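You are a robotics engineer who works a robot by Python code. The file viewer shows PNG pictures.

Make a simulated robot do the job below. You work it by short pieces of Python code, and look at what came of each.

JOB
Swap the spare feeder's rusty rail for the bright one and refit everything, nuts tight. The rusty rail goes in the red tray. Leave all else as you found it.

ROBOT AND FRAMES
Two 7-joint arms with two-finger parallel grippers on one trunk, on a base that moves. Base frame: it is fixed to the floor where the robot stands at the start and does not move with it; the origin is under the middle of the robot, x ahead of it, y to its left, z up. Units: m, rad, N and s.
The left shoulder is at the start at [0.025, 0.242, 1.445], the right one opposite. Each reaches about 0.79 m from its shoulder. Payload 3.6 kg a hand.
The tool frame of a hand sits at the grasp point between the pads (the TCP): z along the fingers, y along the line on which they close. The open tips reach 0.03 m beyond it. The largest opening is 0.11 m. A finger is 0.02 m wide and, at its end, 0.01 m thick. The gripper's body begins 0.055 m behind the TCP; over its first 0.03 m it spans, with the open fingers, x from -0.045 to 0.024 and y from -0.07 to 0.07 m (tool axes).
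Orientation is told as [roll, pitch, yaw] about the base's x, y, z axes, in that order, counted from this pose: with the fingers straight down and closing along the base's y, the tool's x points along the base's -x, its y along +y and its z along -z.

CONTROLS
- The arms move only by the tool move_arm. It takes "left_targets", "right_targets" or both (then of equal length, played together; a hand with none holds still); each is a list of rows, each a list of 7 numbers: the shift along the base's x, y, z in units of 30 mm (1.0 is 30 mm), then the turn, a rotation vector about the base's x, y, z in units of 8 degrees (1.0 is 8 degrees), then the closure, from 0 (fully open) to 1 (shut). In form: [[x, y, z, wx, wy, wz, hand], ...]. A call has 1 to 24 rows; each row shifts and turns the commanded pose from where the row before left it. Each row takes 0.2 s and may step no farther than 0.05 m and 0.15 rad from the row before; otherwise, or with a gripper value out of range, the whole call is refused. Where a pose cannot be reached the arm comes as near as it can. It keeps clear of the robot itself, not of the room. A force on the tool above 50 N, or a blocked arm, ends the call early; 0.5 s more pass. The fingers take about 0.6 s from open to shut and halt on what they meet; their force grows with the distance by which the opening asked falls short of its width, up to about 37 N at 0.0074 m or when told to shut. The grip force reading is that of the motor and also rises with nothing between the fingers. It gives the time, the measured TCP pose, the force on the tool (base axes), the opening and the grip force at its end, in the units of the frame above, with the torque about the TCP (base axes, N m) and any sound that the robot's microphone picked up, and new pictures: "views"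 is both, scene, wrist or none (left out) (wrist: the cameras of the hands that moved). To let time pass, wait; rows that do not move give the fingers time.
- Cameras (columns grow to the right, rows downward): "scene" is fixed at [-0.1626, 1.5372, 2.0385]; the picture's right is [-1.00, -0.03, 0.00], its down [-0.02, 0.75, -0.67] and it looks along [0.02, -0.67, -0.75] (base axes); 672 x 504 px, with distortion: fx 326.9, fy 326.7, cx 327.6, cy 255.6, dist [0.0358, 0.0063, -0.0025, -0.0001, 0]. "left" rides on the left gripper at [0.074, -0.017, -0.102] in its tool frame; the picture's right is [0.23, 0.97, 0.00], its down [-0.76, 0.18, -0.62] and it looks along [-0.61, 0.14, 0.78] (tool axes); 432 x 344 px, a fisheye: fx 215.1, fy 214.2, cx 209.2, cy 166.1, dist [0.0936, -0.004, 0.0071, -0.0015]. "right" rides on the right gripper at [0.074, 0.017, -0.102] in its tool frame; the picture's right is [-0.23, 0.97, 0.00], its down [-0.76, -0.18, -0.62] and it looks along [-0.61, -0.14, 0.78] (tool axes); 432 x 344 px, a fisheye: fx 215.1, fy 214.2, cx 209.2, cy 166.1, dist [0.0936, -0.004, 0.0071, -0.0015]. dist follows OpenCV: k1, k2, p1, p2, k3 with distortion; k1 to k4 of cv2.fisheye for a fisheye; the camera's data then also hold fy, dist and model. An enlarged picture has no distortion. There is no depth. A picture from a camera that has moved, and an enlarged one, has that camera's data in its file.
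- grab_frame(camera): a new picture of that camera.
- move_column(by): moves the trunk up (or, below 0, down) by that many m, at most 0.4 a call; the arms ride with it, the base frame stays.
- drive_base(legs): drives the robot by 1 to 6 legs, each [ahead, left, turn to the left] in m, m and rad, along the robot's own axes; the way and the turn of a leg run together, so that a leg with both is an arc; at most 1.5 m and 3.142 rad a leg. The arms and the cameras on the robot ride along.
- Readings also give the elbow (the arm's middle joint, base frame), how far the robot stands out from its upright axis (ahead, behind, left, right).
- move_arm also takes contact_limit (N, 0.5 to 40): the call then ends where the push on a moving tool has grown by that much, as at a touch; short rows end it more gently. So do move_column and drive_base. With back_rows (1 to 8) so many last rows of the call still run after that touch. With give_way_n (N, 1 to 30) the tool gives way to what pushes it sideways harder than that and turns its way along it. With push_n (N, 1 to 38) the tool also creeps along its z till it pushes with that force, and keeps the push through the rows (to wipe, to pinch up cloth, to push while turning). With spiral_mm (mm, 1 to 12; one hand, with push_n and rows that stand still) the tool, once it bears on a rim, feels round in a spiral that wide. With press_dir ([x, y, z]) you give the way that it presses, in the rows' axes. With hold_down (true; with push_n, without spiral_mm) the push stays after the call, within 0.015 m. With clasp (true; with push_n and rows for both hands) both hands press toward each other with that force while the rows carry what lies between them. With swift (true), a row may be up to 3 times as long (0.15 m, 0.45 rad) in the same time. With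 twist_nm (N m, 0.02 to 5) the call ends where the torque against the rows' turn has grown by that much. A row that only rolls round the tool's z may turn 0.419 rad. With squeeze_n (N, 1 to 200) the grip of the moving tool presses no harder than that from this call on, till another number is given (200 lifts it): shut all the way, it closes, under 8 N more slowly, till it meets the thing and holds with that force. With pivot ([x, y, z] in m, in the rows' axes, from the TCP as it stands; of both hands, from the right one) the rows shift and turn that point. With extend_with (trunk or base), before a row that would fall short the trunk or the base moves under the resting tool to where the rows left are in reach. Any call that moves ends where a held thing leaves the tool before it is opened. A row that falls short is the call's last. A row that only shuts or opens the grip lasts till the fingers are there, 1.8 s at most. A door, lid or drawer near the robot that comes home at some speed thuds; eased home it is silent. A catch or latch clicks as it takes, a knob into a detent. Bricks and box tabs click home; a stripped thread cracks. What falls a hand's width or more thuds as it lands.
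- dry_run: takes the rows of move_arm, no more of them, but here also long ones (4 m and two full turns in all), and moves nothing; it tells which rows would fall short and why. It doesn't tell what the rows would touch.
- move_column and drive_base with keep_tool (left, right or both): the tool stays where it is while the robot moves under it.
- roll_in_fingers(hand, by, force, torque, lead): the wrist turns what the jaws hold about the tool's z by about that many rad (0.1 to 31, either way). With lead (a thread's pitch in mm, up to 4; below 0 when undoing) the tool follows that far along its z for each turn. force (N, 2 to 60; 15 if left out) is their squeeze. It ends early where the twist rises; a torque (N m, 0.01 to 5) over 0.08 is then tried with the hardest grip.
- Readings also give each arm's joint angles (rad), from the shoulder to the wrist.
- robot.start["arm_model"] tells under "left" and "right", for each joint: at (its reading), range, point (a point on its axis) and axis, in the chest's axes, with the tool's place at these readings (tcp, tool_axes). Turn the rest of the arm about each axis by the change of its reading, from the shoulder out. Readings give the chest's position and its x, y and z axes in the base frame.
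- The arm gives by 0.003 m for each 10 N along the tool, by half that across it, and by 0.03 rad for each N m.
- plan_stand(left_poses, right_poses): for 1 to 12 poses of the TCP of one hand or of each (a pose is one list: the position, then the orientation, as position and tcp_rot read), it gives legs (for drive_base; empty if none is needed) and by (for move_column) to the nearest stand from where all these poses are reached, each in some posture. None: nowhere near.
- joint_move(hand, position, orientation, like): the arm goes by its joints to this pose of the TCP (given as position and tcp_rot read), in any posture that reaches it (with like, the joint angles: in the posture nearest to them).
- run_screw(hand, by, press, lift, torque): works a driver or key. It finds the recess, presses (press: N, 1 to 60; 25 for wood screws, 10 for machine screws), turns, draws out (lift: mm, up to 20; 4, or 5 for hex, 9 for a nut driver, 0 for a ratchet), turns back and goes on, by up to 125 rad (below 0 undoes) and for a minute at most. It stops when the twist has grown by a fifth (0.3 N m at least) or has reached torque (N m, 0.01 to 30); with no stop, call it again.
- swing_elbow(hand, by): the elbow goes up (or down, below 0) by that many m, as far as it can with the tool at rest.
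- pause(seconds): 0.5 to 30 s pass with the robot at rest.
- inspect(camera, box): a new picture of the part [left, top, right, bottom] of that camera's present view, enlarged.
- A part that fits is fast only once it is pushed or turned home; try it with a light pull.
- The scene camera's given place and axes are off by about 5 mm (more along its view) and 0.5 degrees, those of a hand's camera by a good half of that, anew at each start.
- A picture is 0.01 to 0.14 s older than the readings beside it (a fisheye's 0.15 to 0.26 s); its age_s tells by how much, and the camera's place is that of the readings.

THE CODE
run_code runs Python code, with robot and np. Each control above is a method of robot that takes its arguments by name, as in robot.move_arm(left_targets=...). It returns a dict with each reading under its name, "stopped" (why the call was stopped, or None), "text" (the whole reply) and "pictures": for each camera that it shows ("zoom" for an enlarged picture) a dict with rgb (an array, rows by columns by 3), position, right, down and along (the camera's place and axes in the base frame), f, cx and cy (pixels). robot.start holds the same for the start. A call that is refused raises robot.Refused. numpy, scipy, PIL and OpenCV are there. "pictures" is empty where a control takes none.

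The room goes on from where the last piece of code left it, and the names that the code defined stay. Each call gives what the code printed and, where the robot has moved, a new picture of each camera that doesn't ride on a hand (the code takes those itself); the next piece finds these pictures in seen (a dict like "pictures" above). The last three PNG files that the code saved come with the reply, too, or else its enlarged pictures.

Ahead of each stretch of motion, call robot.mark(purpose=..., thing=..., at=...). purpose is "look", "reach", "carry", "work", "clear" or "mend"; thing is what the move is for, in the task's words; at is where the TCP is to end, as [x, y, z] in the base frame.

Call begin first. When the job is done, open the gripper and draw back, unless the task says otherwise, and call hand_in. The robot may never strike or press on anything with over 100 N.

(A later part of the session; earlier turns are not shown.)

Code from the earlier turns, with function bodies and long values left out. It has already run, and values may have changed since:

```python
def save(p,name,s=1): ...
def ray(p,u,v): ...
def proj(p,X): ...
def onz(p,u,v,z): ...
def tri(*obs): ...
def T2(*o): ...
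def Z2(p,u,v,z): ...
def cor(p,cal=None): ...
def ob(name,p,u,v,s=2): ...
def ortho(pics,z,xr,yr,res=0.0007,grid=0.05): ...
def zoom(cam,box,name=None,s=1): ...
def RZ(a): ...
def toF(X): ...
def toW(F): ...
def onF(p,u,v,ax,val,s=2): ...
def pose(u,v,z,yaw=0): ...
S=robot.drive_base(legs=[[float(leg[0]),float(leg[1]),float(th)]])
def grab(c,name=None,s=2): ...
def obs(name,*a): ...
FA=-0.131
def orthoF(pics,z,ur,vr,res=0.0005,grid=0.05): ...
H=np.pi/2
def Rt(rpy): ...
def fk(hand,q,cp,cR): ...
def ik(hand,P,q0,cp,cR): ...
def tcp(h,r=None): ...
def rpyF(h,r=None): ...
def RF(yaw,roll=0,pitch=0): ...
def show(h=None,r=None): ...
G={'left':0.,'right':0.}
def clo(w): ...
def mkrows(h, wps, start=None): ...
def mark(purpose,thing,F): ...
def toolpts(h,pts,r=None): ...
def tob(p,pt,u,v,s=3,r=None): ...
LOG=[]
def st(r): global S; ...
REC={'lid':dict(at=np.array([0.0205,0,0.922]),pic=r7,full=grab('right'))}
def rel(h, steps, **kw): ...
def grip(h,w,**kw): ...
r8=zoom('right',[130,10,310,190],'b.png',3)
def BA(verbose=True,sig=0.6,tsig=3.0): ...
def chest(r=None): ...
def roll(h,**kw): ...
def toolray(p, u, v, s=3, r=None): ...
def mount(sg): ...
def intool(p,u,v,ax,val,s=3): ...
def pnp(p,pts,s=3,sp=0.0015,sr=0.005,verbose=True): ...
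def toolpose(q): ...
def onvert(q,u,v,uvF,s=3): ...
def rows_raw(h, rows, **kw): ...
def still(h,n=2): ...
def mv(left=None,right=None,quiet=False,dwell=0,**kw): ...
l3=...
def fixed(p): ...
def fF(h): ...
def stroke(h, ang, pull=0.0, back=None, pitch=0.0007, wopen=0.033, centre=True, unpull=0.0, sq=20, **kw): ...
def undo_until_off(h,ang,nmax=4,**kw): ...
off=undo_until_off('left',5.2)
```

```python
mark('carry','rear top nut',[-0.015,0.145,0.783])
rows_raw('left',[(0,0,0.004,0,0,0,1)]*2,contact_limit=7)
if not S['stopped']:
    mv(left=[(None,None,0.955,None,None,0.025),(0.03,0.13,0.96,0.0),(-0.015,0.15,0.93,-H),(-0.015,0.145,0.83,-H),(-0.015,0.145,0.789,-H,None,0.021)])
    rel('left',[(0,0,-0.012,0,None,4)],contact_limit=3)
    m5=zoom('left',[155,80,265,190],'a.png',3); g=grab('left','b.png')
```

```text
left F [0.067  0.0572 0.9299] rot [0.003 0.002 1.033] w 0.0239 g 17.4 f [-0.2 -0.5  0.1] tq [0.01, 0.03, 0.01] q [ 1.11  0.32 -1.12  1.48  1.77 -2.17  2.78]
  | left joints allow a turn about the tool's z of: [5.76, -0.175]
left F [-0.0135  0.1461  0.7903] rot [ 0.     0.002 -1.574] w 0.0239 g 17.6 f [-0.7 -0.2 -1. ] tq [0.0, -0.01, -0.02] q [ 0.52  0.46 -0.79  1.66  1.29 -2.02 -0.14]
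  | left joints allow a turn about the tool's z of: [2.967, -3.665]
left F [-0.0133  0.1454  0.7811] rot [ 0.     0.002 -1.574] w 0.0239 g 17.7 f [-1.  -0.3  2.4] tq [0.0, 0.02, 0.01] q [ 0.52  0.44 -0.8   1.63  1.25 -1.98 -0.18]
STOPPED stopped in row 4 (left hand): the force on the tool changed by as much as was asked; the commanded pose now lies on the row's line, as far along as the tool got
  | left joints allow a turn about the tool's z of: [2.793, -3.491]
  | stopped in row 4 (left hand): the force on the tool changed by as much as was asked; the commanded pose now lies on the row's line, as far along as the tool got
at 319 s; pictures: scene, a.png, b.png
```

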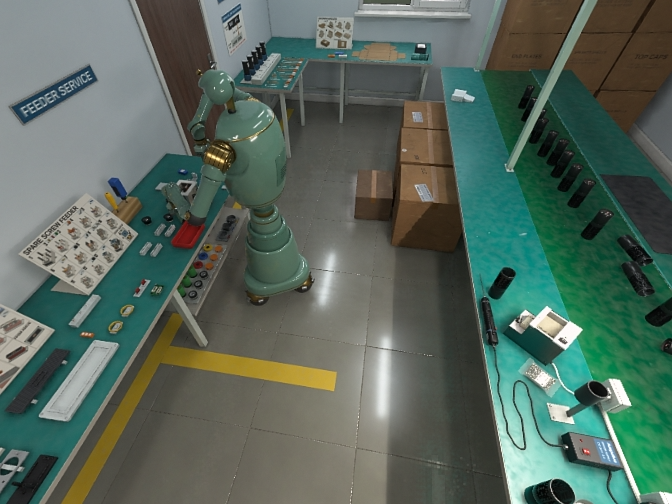

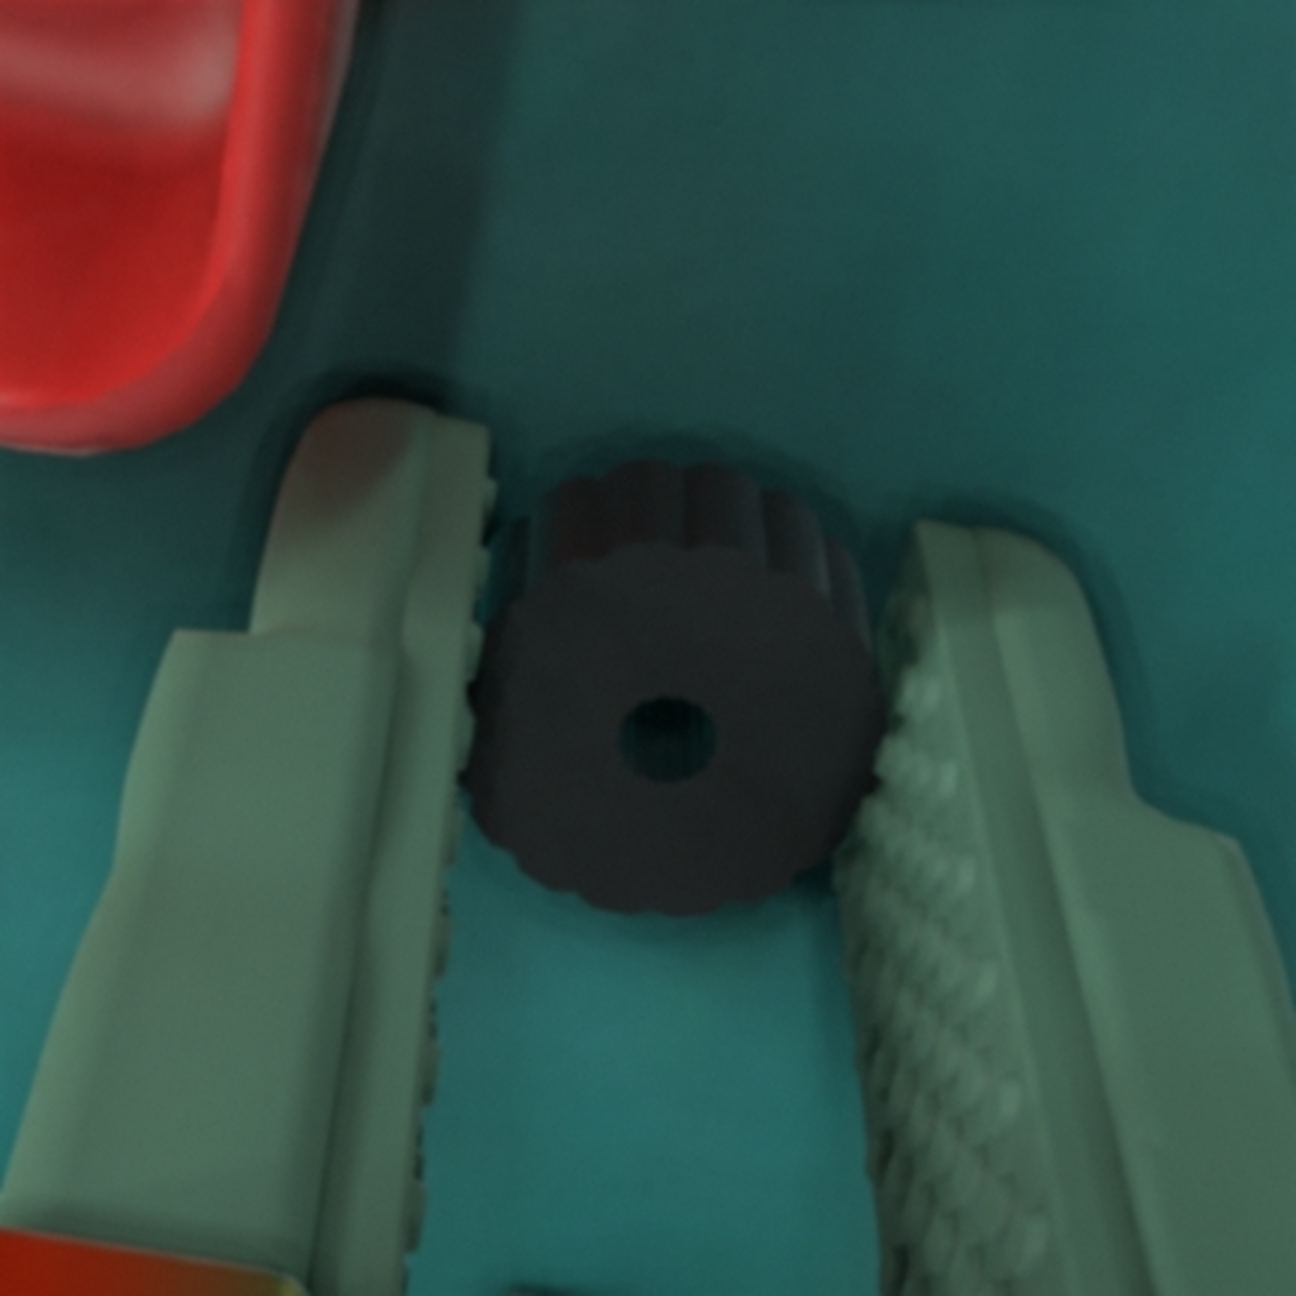

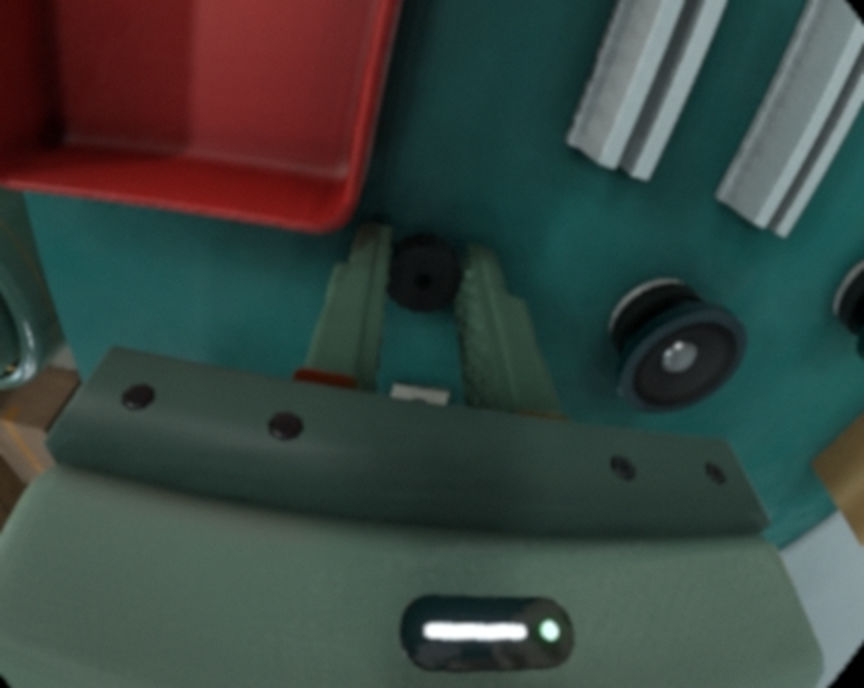

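```python
REC['nB']=dict(park=np.array([-0.014,0.1454,0.7811]),pic=m5)
mark('clear','rear top nut',[-0.015,0.145,0.85])
grip('left',0.033)
REC['nB']['parkpic']=zoom('left',[155,80,265,190])
mark('reach','frame',[-0.026,0,0.9115])
mv(left=[(None,None,0.83,None,None,0.025),(-0.018,0.14,0.93,-H,0.036),(-0.024,0.07,0.955,-H),(-0.026,0.0,0.945,-H,0.036,0.03),(-0.026,0.0,0.927,-H,0.036,0.01)],dwell=1)
f0=grab('left','a.png'); f1=zoom('left',[150,0,380,200],'b.png',3); rr=zoom('right',[250,20,432,190],'c.png',3)
```

```text
left F [-0.0137  0.1452  0.781 ] rot [-0.002  0.002 -1.574] w 0.0329 g 0.1 f [-0.8  0.1 -0.1] tq [0.02, -0.01, -0.04] q [ 0.52  0.44 -0.8   1.63  1.25 -1.99 -0.17]
  | left joints allow a turn about the tool's z of: [2.793, -3.491]
left F [-0.0278 -0.0001  0.9279] rot [-0.002  0.    -1.573] w 0.0357 g 0.1 f [ 0.2 -0.4  0.5] tq [0.01, 0.0, -0.01] q [ 0.97  0.24 -1.14  1.77  1.83 -2.39  0.61]
  | left joints allow a turn about the tool's z of: [3.665, -2.443]
at 323 s; pictures: scene, a.png, b.png, c.png
```

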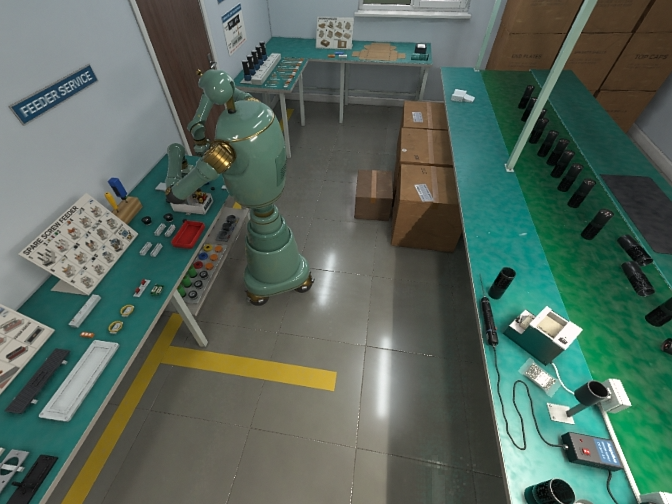

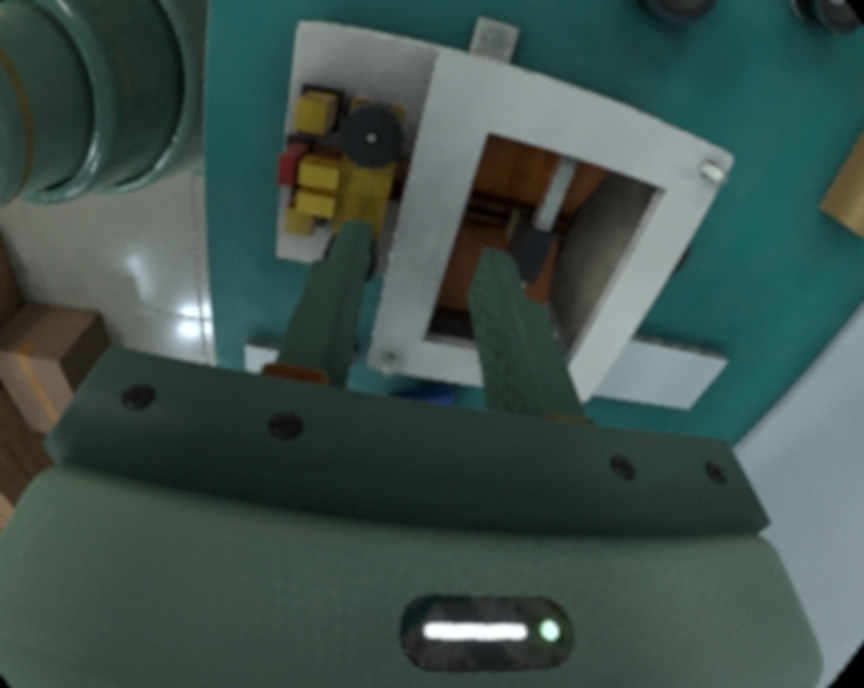

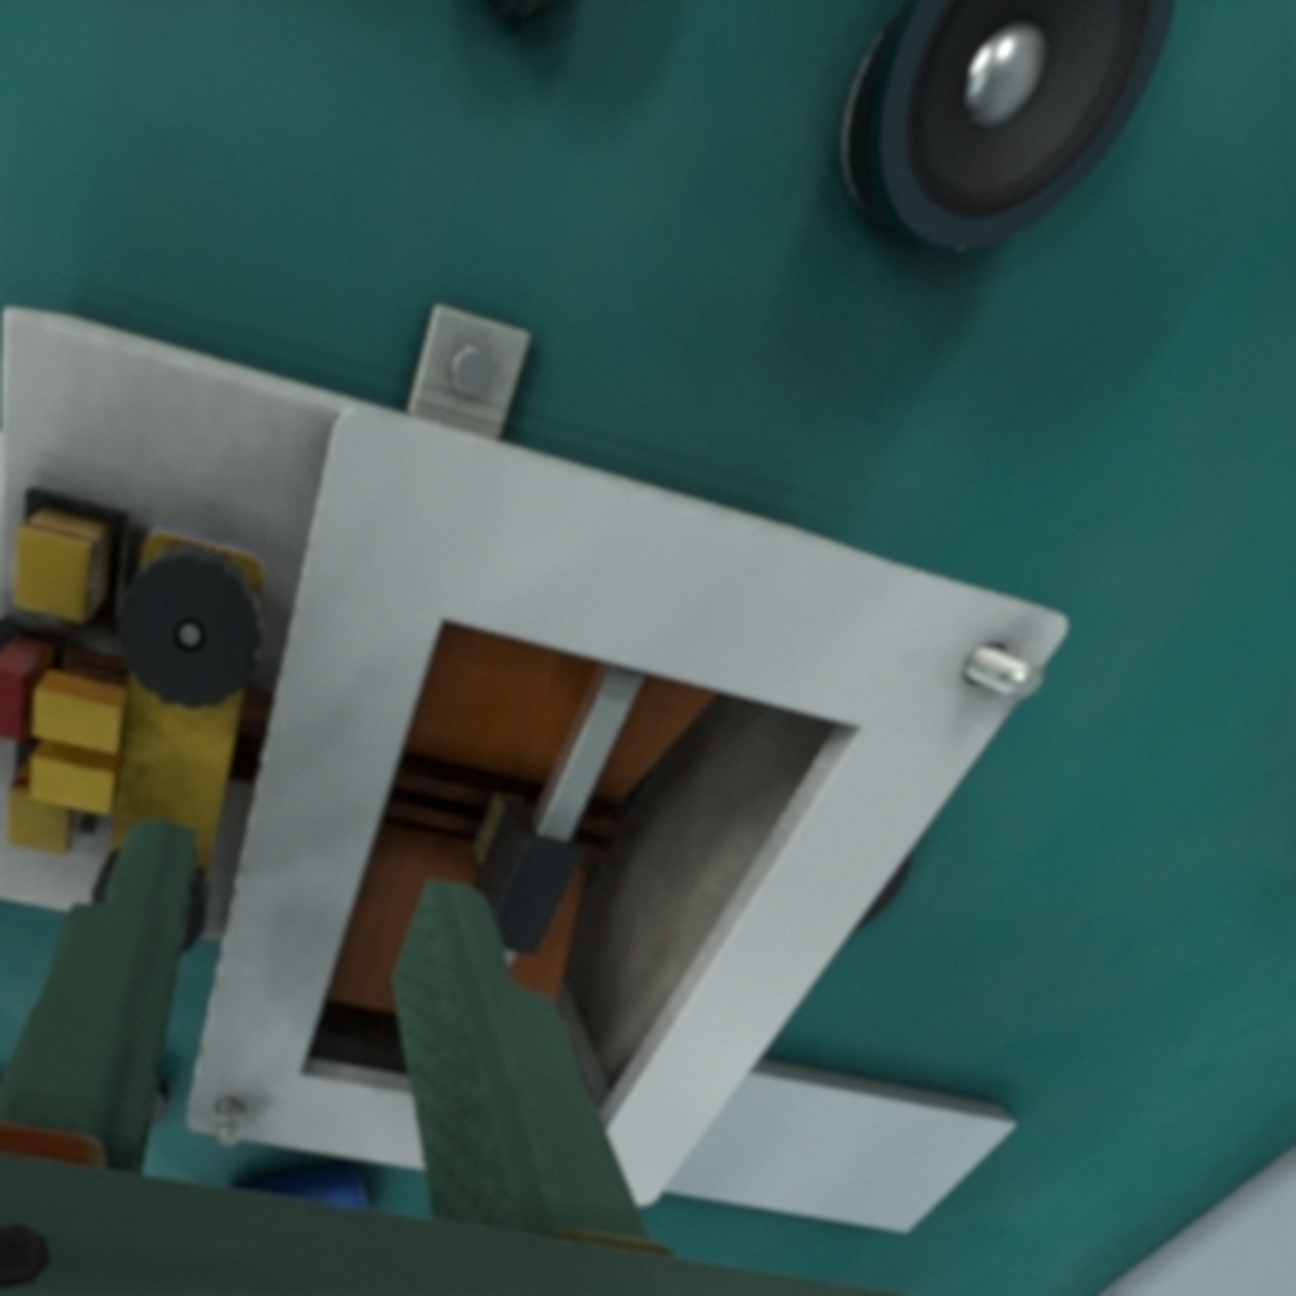

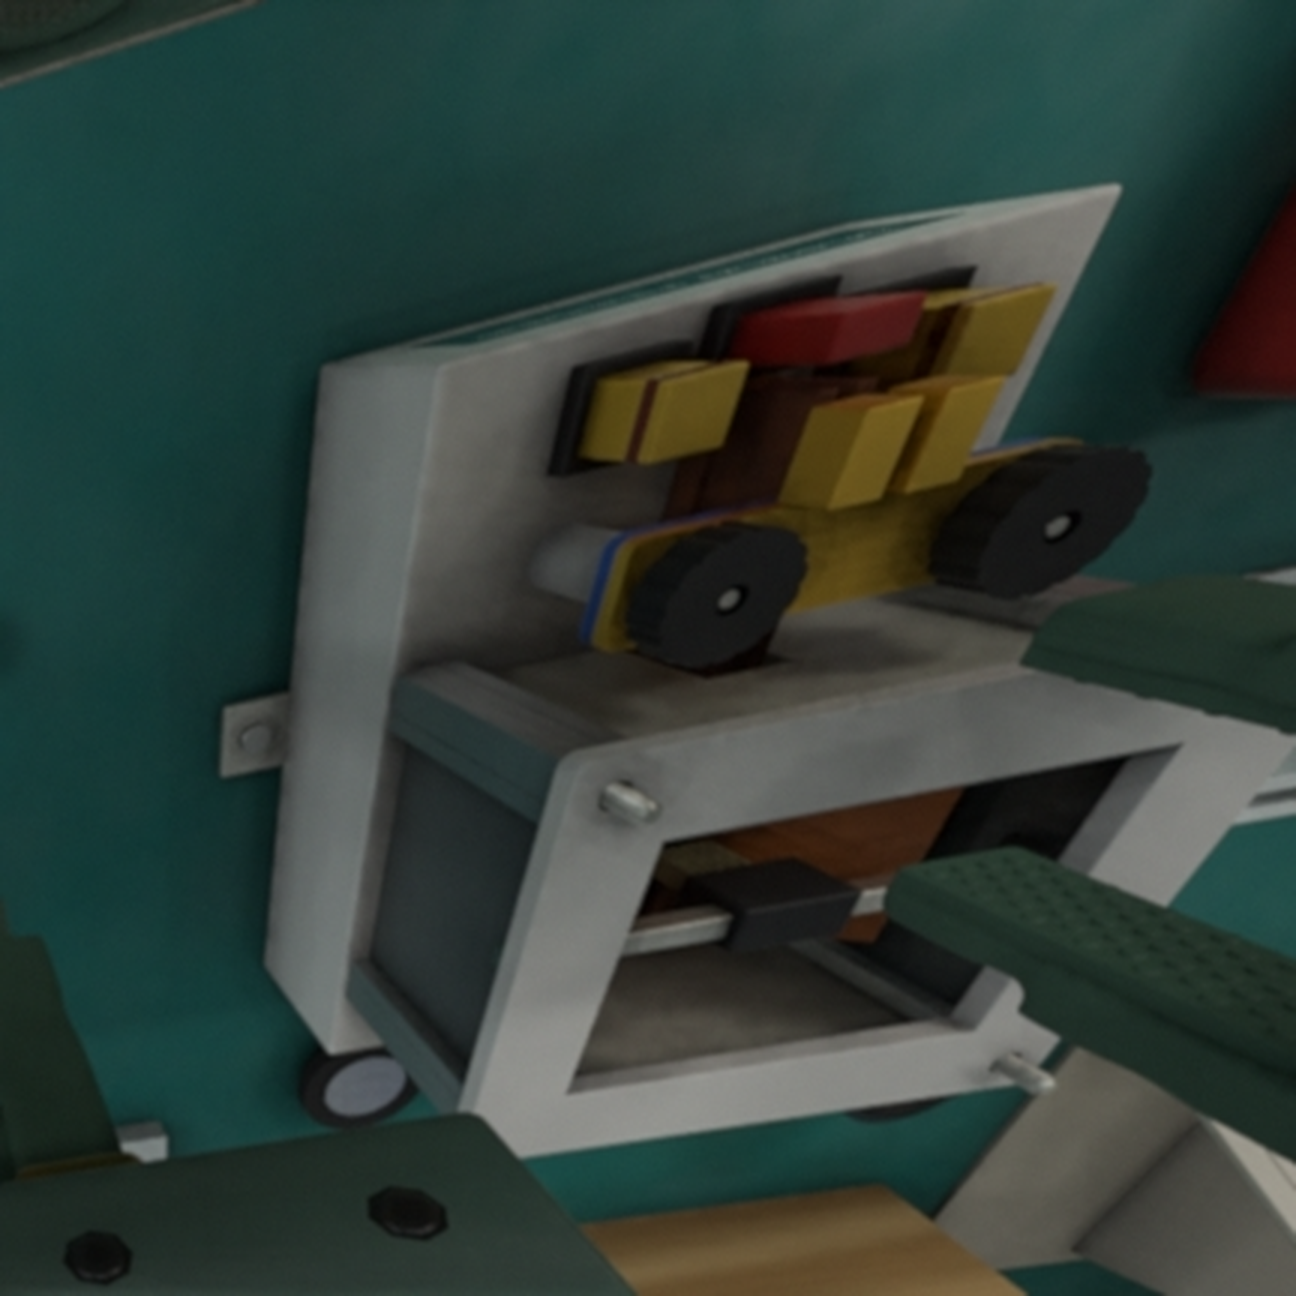

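```python
obs('sL',(f1,189,635),(rr,1057,526)); obs('tabL',(f1,474,370)); obs('bt2',(f1,6,308),(rr,1121,184)); obs('opFL',(f1,443,619),(rr,1183,743))
obs('opBL',(f1,861,726),(rr,975,1027),(l3,672,870)); obs('opFR',(f1,302,1074),(rr,662,843)); obs('opBR',(rr,568,1093))
obs('bt',(rr,439,368)); obs('bb',(rr,322,366)); obs('sR',(rr,730,599)); obs('tabRc',(rr,222,706)); obs('pfR',(rr,463,661)); obs('yFL',(rr,1005,377))
obs('studB',(f1,1030,681),(rr,1046,1083)); obs('studF',(f1,226,1133),(rr,650,809))
obs('brFL',(r8,779,165),(f1,535,836),(rr,861,893)); obs('brBL',(r8,888,137),(f1,581,841),(rr,838,938)); obs('brBR',(r8,897,380),(f1,537,953),(rr,729,952)); obs('brFR',(r8,803,402),(rr,744,908))
P=BA(verbose=['nB','nF','sL','sR','opFL','opFR','opBR','opBL','studB','studF','brFL','brBL','brBR','brFR'])
print(toolpose(fixed(f1)))
```

```text
{'scene': array([ 0.003 , -0.011 , -0.0032,  0.0036,  0.0007, -0.0045]), 'left': array([-0.0042,  0.0011,  0.0018, -0.0013,  0.0006,  0.0049]), 'right': array([-0.    ,  0.0031, -0.0031,  0.0009, -0.0006, -0.0036])}
brBL [0.0253 0.0117 0.8755] sd [0.4 0.4 0.7] [0.3, 3.4, 1.7]
brBR [ 0.0249 -0.0117  0.8761] sd [0.4 0.4 0.6] [0.4, 0.7, 0.2]
brFL [0.014  0.0117 0.8756] sd [0.4 0.4 0.6] [1.7, 1.5, 0.9]
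brFR [ 0.0137 -0.0118  0.8751] sd [0.4 0.4 0.6] [0.2, 0.3]
nB [0.0669 0.0575 0.8998] sd [0.4 0.4 0.6] [0.2, 0.4, 0.7]
nF [-0.0281 -0.0573  0.8994] sd [0.3 0.3 0.5] [0.5, 0.3, 0.5, 0.7, 0.4, 0.7, 0.6]
opBL [0.0537 0.0445 0.8855] sd [0.4 0.4 0.6] [0.2, 0.6, 0.3]
opBR [ 0.054  -0.0447  0.8857] sd [0.4 0.4 0.6] [0.2, 0.2, 0.3]
opFL [-0.0154  0.0446  0.8856] sd [0.4 0.4 0.5] [0.6, 0.7, 0.8, 0.3]
opFR [-0.0158 -0.0447  0.8858] sd [0.3 0.3 0.5] [0.4, 0.4, 1.6, 0.3, 1.1, 0.5, 0.1, 1.5]
sL [-0.0527  0.0279  0.8606] sd [0.3 0.3 0.5] [0.2, 0.5, 0.5, 0.3, 0.2, 0.3, 0.3, 0.7, 0.2]
sR [-0.0526 -0.028   0.8605] sd [0.3 0.3 0.5] [0.3, 0.3, 0.5, 0.4, 0.2, 0.3, 0.2, 0.2, 0.2, 0.5, 0.5, 0.2, 0.5]
studB [0.0667 0.0572 0.8948] sd [0.6 0.5 0.7] [0.3, 0.9]
studF [-0.0289 -0.0571  0.894 ] sd [0.5 0.4 0.6] [0.2, 0.2]
tool [[-1.7, 2.2], [-0.9, 1.8], [-6.8, 3.5], [4.5, -2.5], [0.6, -1.9], [4.3, -1.6], [2.5, 1.0], [-1.0, 0.4]]
pose dev [[-1.1, 2.2, -1.3, -0.3, 0.8, 1.2], [-0.4, 0.3, -0.2, -0.5, -0.4, 0.0], [0.8, -1.2, 1.3, 0.6, -0.2, -0.4], [0.0, -1.7, 0.6, -0.4, -0.7, -0.5], [-0.4, -1.0, 0.1, -0.3, -0.7, -0.1], [-1.5, 0.9, -0.2, 0.4, -0.4, -0.2], [0.5, -0.3, 0.7, 0.6, 0.8, -0.1], [1.1, 0.8, 0.4, 0.6, -0.2, -0.3], [-0.7, -0.5, 1.8, -0.6, 0.1, 0.5], [1.5, -2.8, -1.6, -1.5, 0.1, -0.1], [1.2, 1.1, 0.1, 0.6, -0.6, -0.1], [-2.3, 1.6, -1.1, 0.9, 1.1, -0.4], [1.5, 1.1, -1.2, -0.4, -0.6, 0.0]]
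(array([-0.0271, -0.0007,  0.9277]), array([-0.0029,  0.0017, -1.5745]))
at 323 s; pictures: none, as the robot has not moved
```

```python
o=clo(0.031)
rows_raw('left',[(0.0008,0.0005,-0.009,0.002,-0.001,0.003,o),(0,0,-0.0072,0,0,0,o)]+[(0,0,0,0,0,0,o)])
grip('left',0,squeeze_n=30)
f2=zoom('left',[150,0,380,200],'a.png',3); rr=zoom('right',[330,70,432,170],'b.png',3)
q=pnp(f2,[('sL',0,0)],verbose=False) if False else None
```

```text
left F [-0.0255 -0.0002  0.9114] rot [ 0.004  0.001 -1.566] w 0.0311 g 0.0 f [ 0.6 -0.1 -0.5] tq [-0.02, 0.02, -0.02] q [ 0.93  0.24 -1.13  1.75  1.74 -2.36  0.56]
  | left joints allow a turn about the tool's z of: [3.665, -2.443]
left F [-0.0253 -0.0002  0.9113] rot [-0.001  0.002 -1.564] w 0.0203 g 28.9 f [0.  0.7 0.1] tq [0.01, 0.06, 0.0] q [ 0.93  0.24 -1.13  1.74  1.75 -2.36  0.56]
  | left joints allow a turn about the tool's z of: [3.665, -2.443]
at 325 s; pictures: scene, a.png, b.png
```

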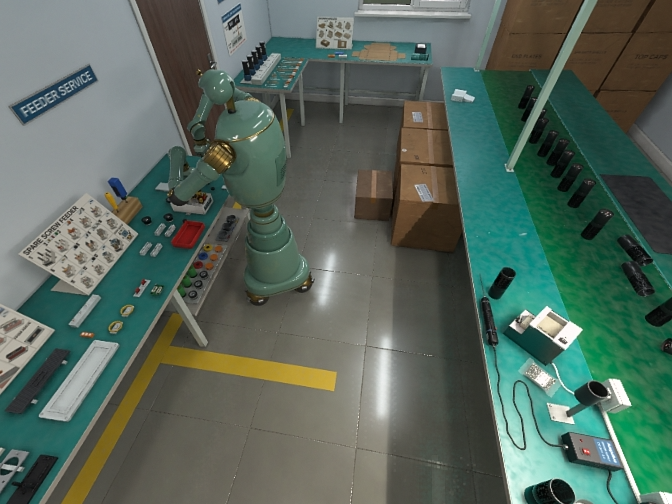

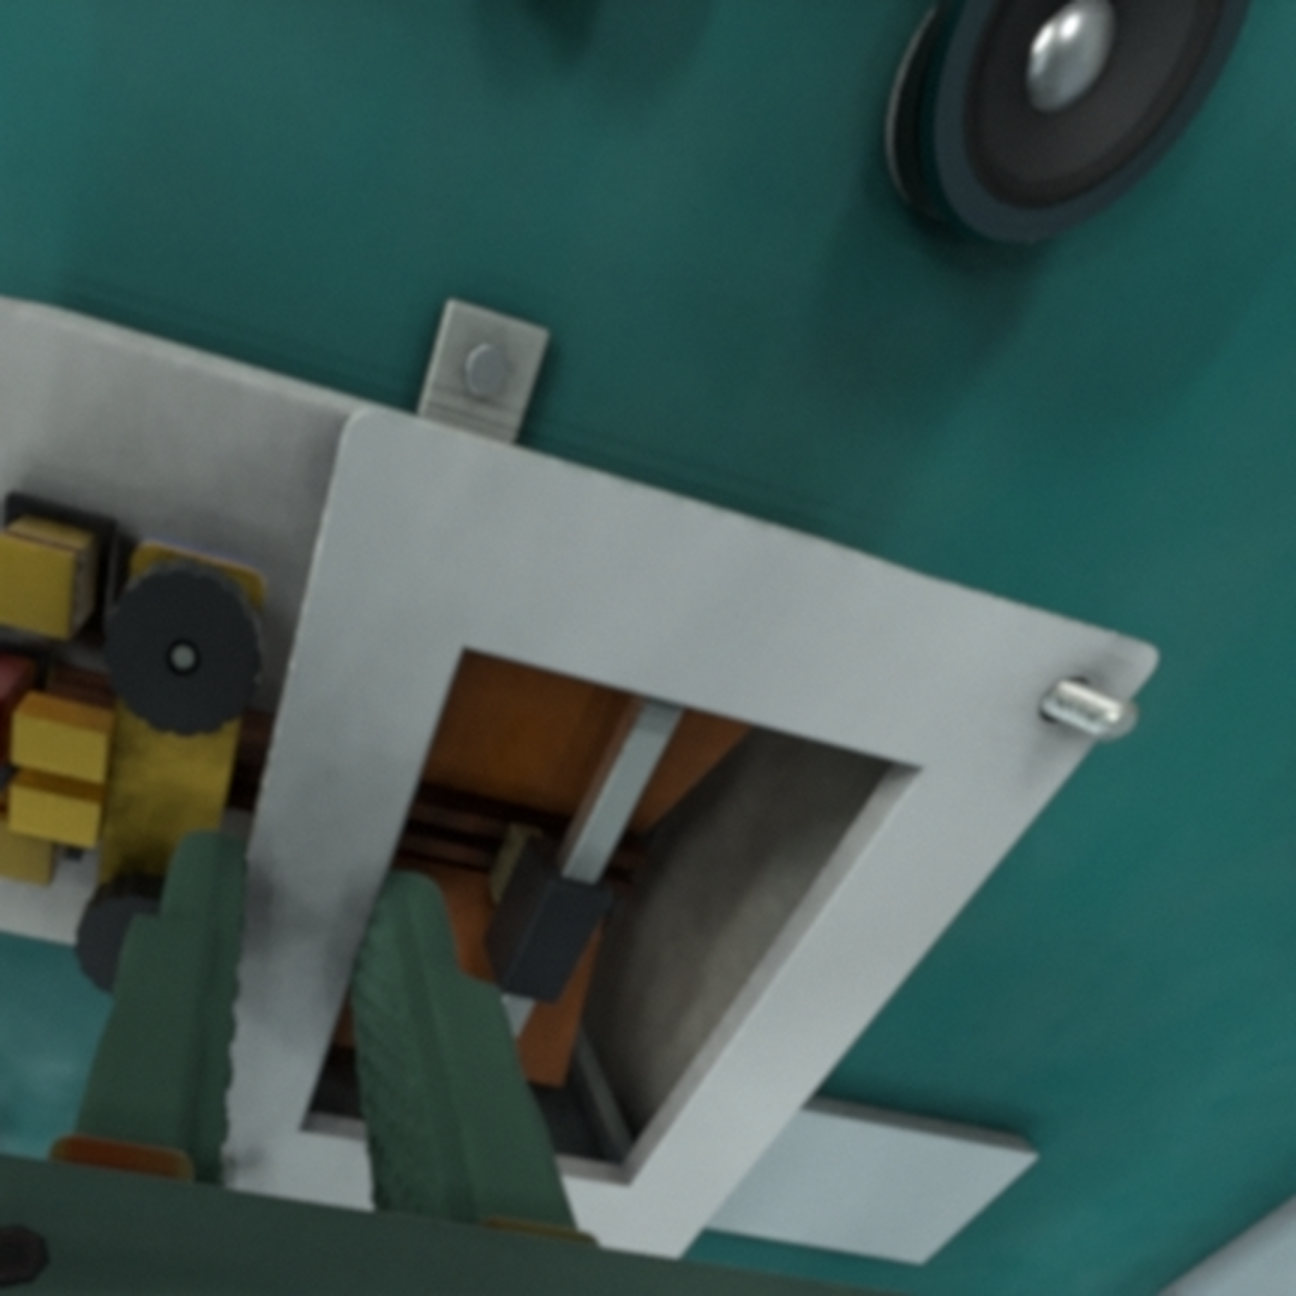

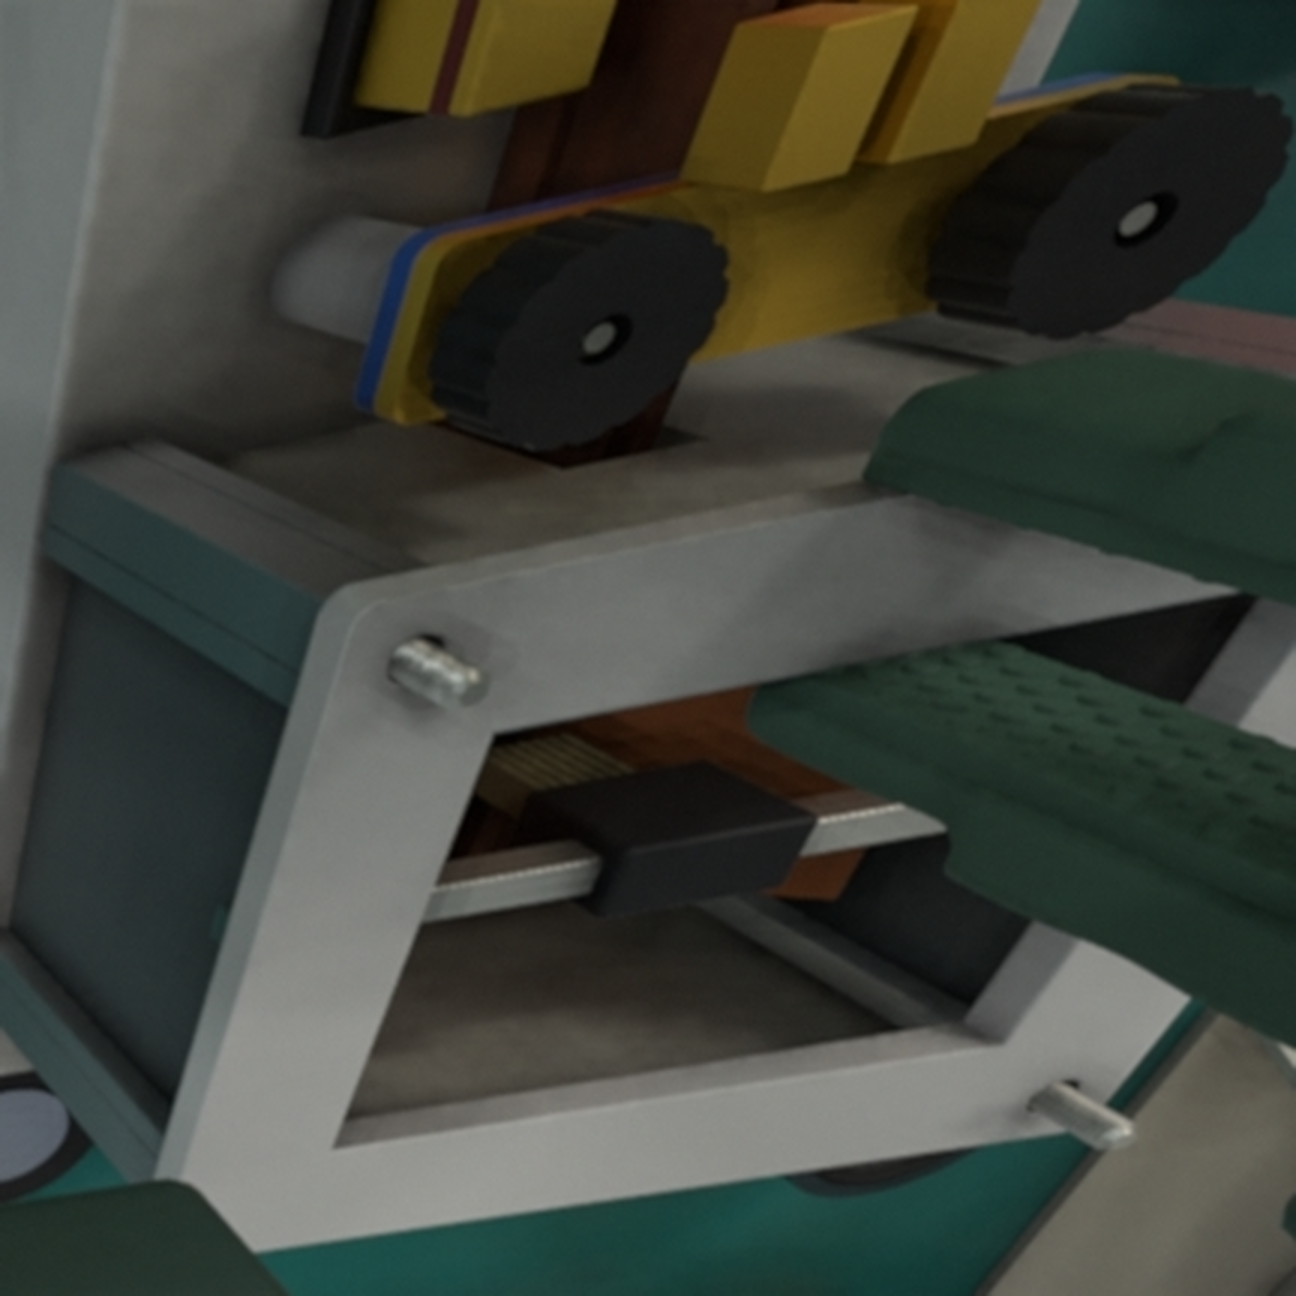

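```python
REC['frame']=dict(pic=f2,full=grab('left'),S=LOG[-1])
mark('carry','frame',[-0.13,0.47,0.781])
rows_raw('left',[(0,0,0.004,0,0,0,1)]*5+[(0,0,0,0,0,0,1)],contact_limit=8)
f3=zoom('left',[150,0,380,200],'a.png',3); rr=zoom('right',[330,70,432,170],'b.png',3)
```

```text
left F [-0.0269  0.0012  0.9297] rot [ 0.     0.001 -1.565] w 0.0203 g 29.1 f [ 0.2 -0.2 -1.2] tq [0.01, 0.03, 0.0] q [ 0.99  0.25 -1.16  1.78  1.84 -2.38  0.62]
  | left joints allow a turn about the tool's z of: [3.84, -2.443]
at 327 s; pictures: scene, a.png, b.png
```

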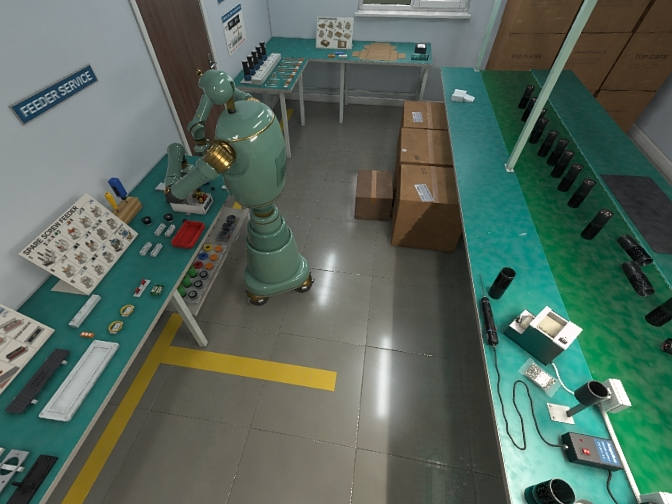

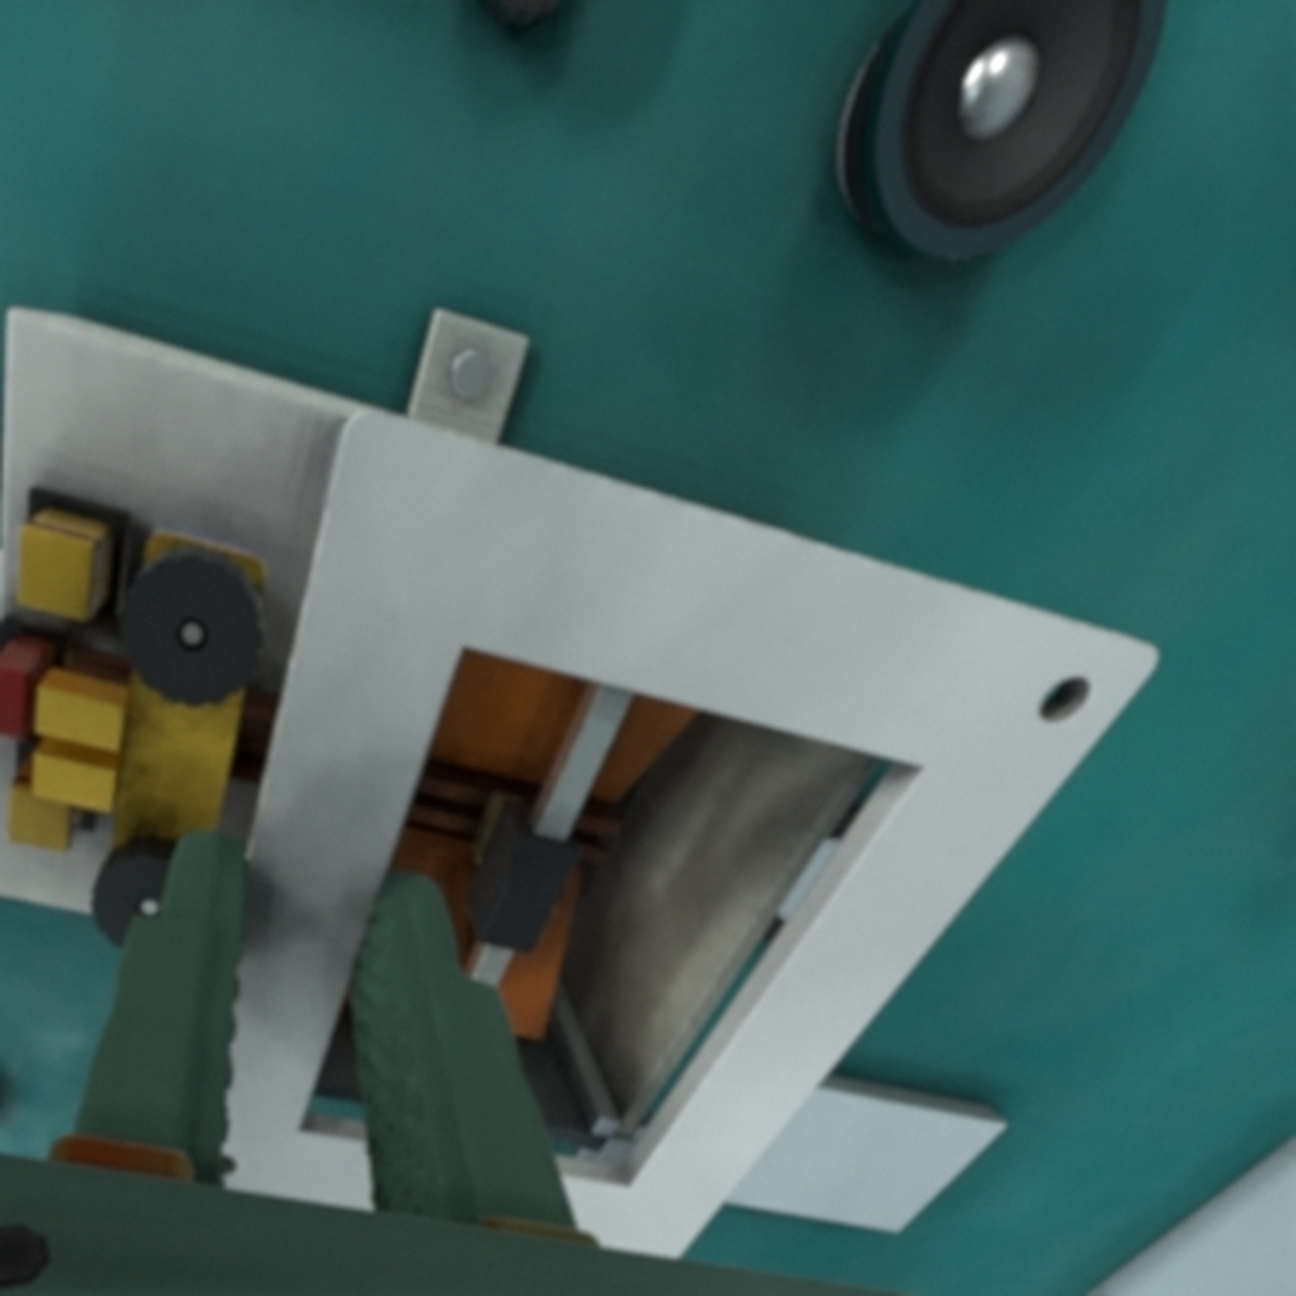

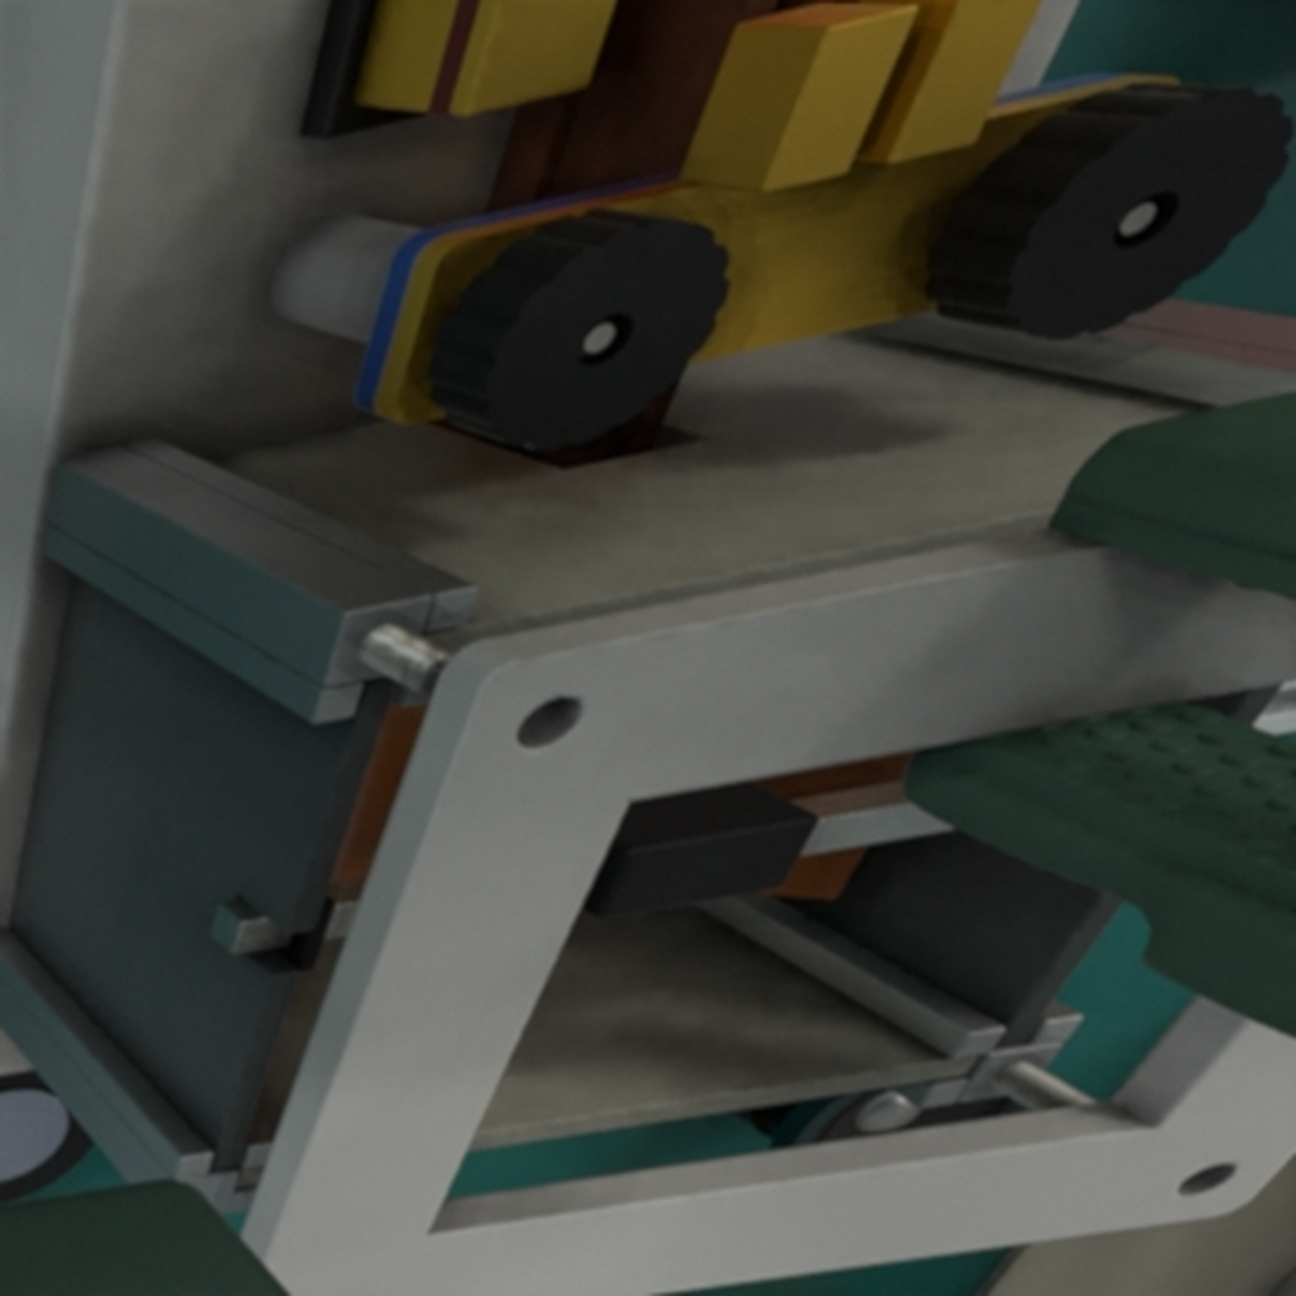

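```python
wl=[(-0.035,0.05,0.95,-H,None,0.03),(-0.115,0.42,0.92,-H,None,0.042),(-0.125,0.47,0.85,-H),(-0.125,0.47,0.79,-H,None,0.02)]
wr=[(-0.05,-0.21,0.95,0),(-0.045,-0.2,0.955,-0.3),(0.0,-0.08,0.96,-1.3,0.03,0.025),(0.0194,0,0.945,-H,0.026,0.025),(0.0194,0,0.925,-H,0.026,0.01)]
a,_=mkrows('left',wl); b,_=mkrows('right',wr); print(len(a),len(b),robot.dry_run(left_targets=a)['text'],robot.dry_run(right_targets=b)['text'])
mv(left=wl,right=wr,dwell=1)
rel('left',[(0,0,-0.015,0,None,5)],contact_limit=3)
f4=zoom('left',[150,0,380,200],'a.png',3); b0=grab('right','b.png'); b1=zoom('right',[110,20,300,200],'c.png',3)
```

```text
18 17 every row is in reach right hand would fall short: row 9, 10, 11, 12, 13, 14, 15 (row 9: the arm would meet the other arm; short by 0.011 m and 0.087 rad; the last pose is in reach with the trunk moved by -0.25 m; with extend_with the robot looks for a place from which the rows are in reach)
left F [-0.1234  0.4679  0.793 ] rot [ 0.001  0.    -1.572] w 0.0203 g 28.6 f [ 0.2  0.6 -0.4] tq [0.0, 0.1, 0.02] q [-0.06  1.3  -0.45  1.7   1.5  -1.21 -0.96]
right F [0.0194 0.0017 0.9243] rot [-0.002 -0.002 -1.572] w 0.0258 g 0.1 f [ 0.2  0.7 -0.5] tq [-0.03, 0.02, 0.01] q [ 1.61  0.04 -1.9   1.4  -2.    1.47 -0.63]
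  | left joints allow a turn about the tool's z of: [1.92, -3.84]
  | right joints allow a turn about the tool's z of: [4.014, -2.443]
left F [-0.1236  0.4693  0.7804] rot [ 0.001  0.    -1.572] w 0.0202 g 29.1 f [-0.7  0.6 -1.6] tq [0.03, 0.07, 0.03] q [-0.05  1.26 -0.46  1.66  1.48 -1.2  -0.97]
STOPPED stopped in row 5 (left hand): the force on the tool changed by as much as was asked; the commanded pose now lies on the row's line, as far along as the tool got
  | left joints allow a turn about the tool's z of: [1.92, -4.014]
  | stopped in row 5 (left hand): the force on the tool changed by as much as was asked; the commanded pose now lies on the row's line, as far along as the tool got
at 332 s; pictures: scene, a.png, b.png, c.png
```

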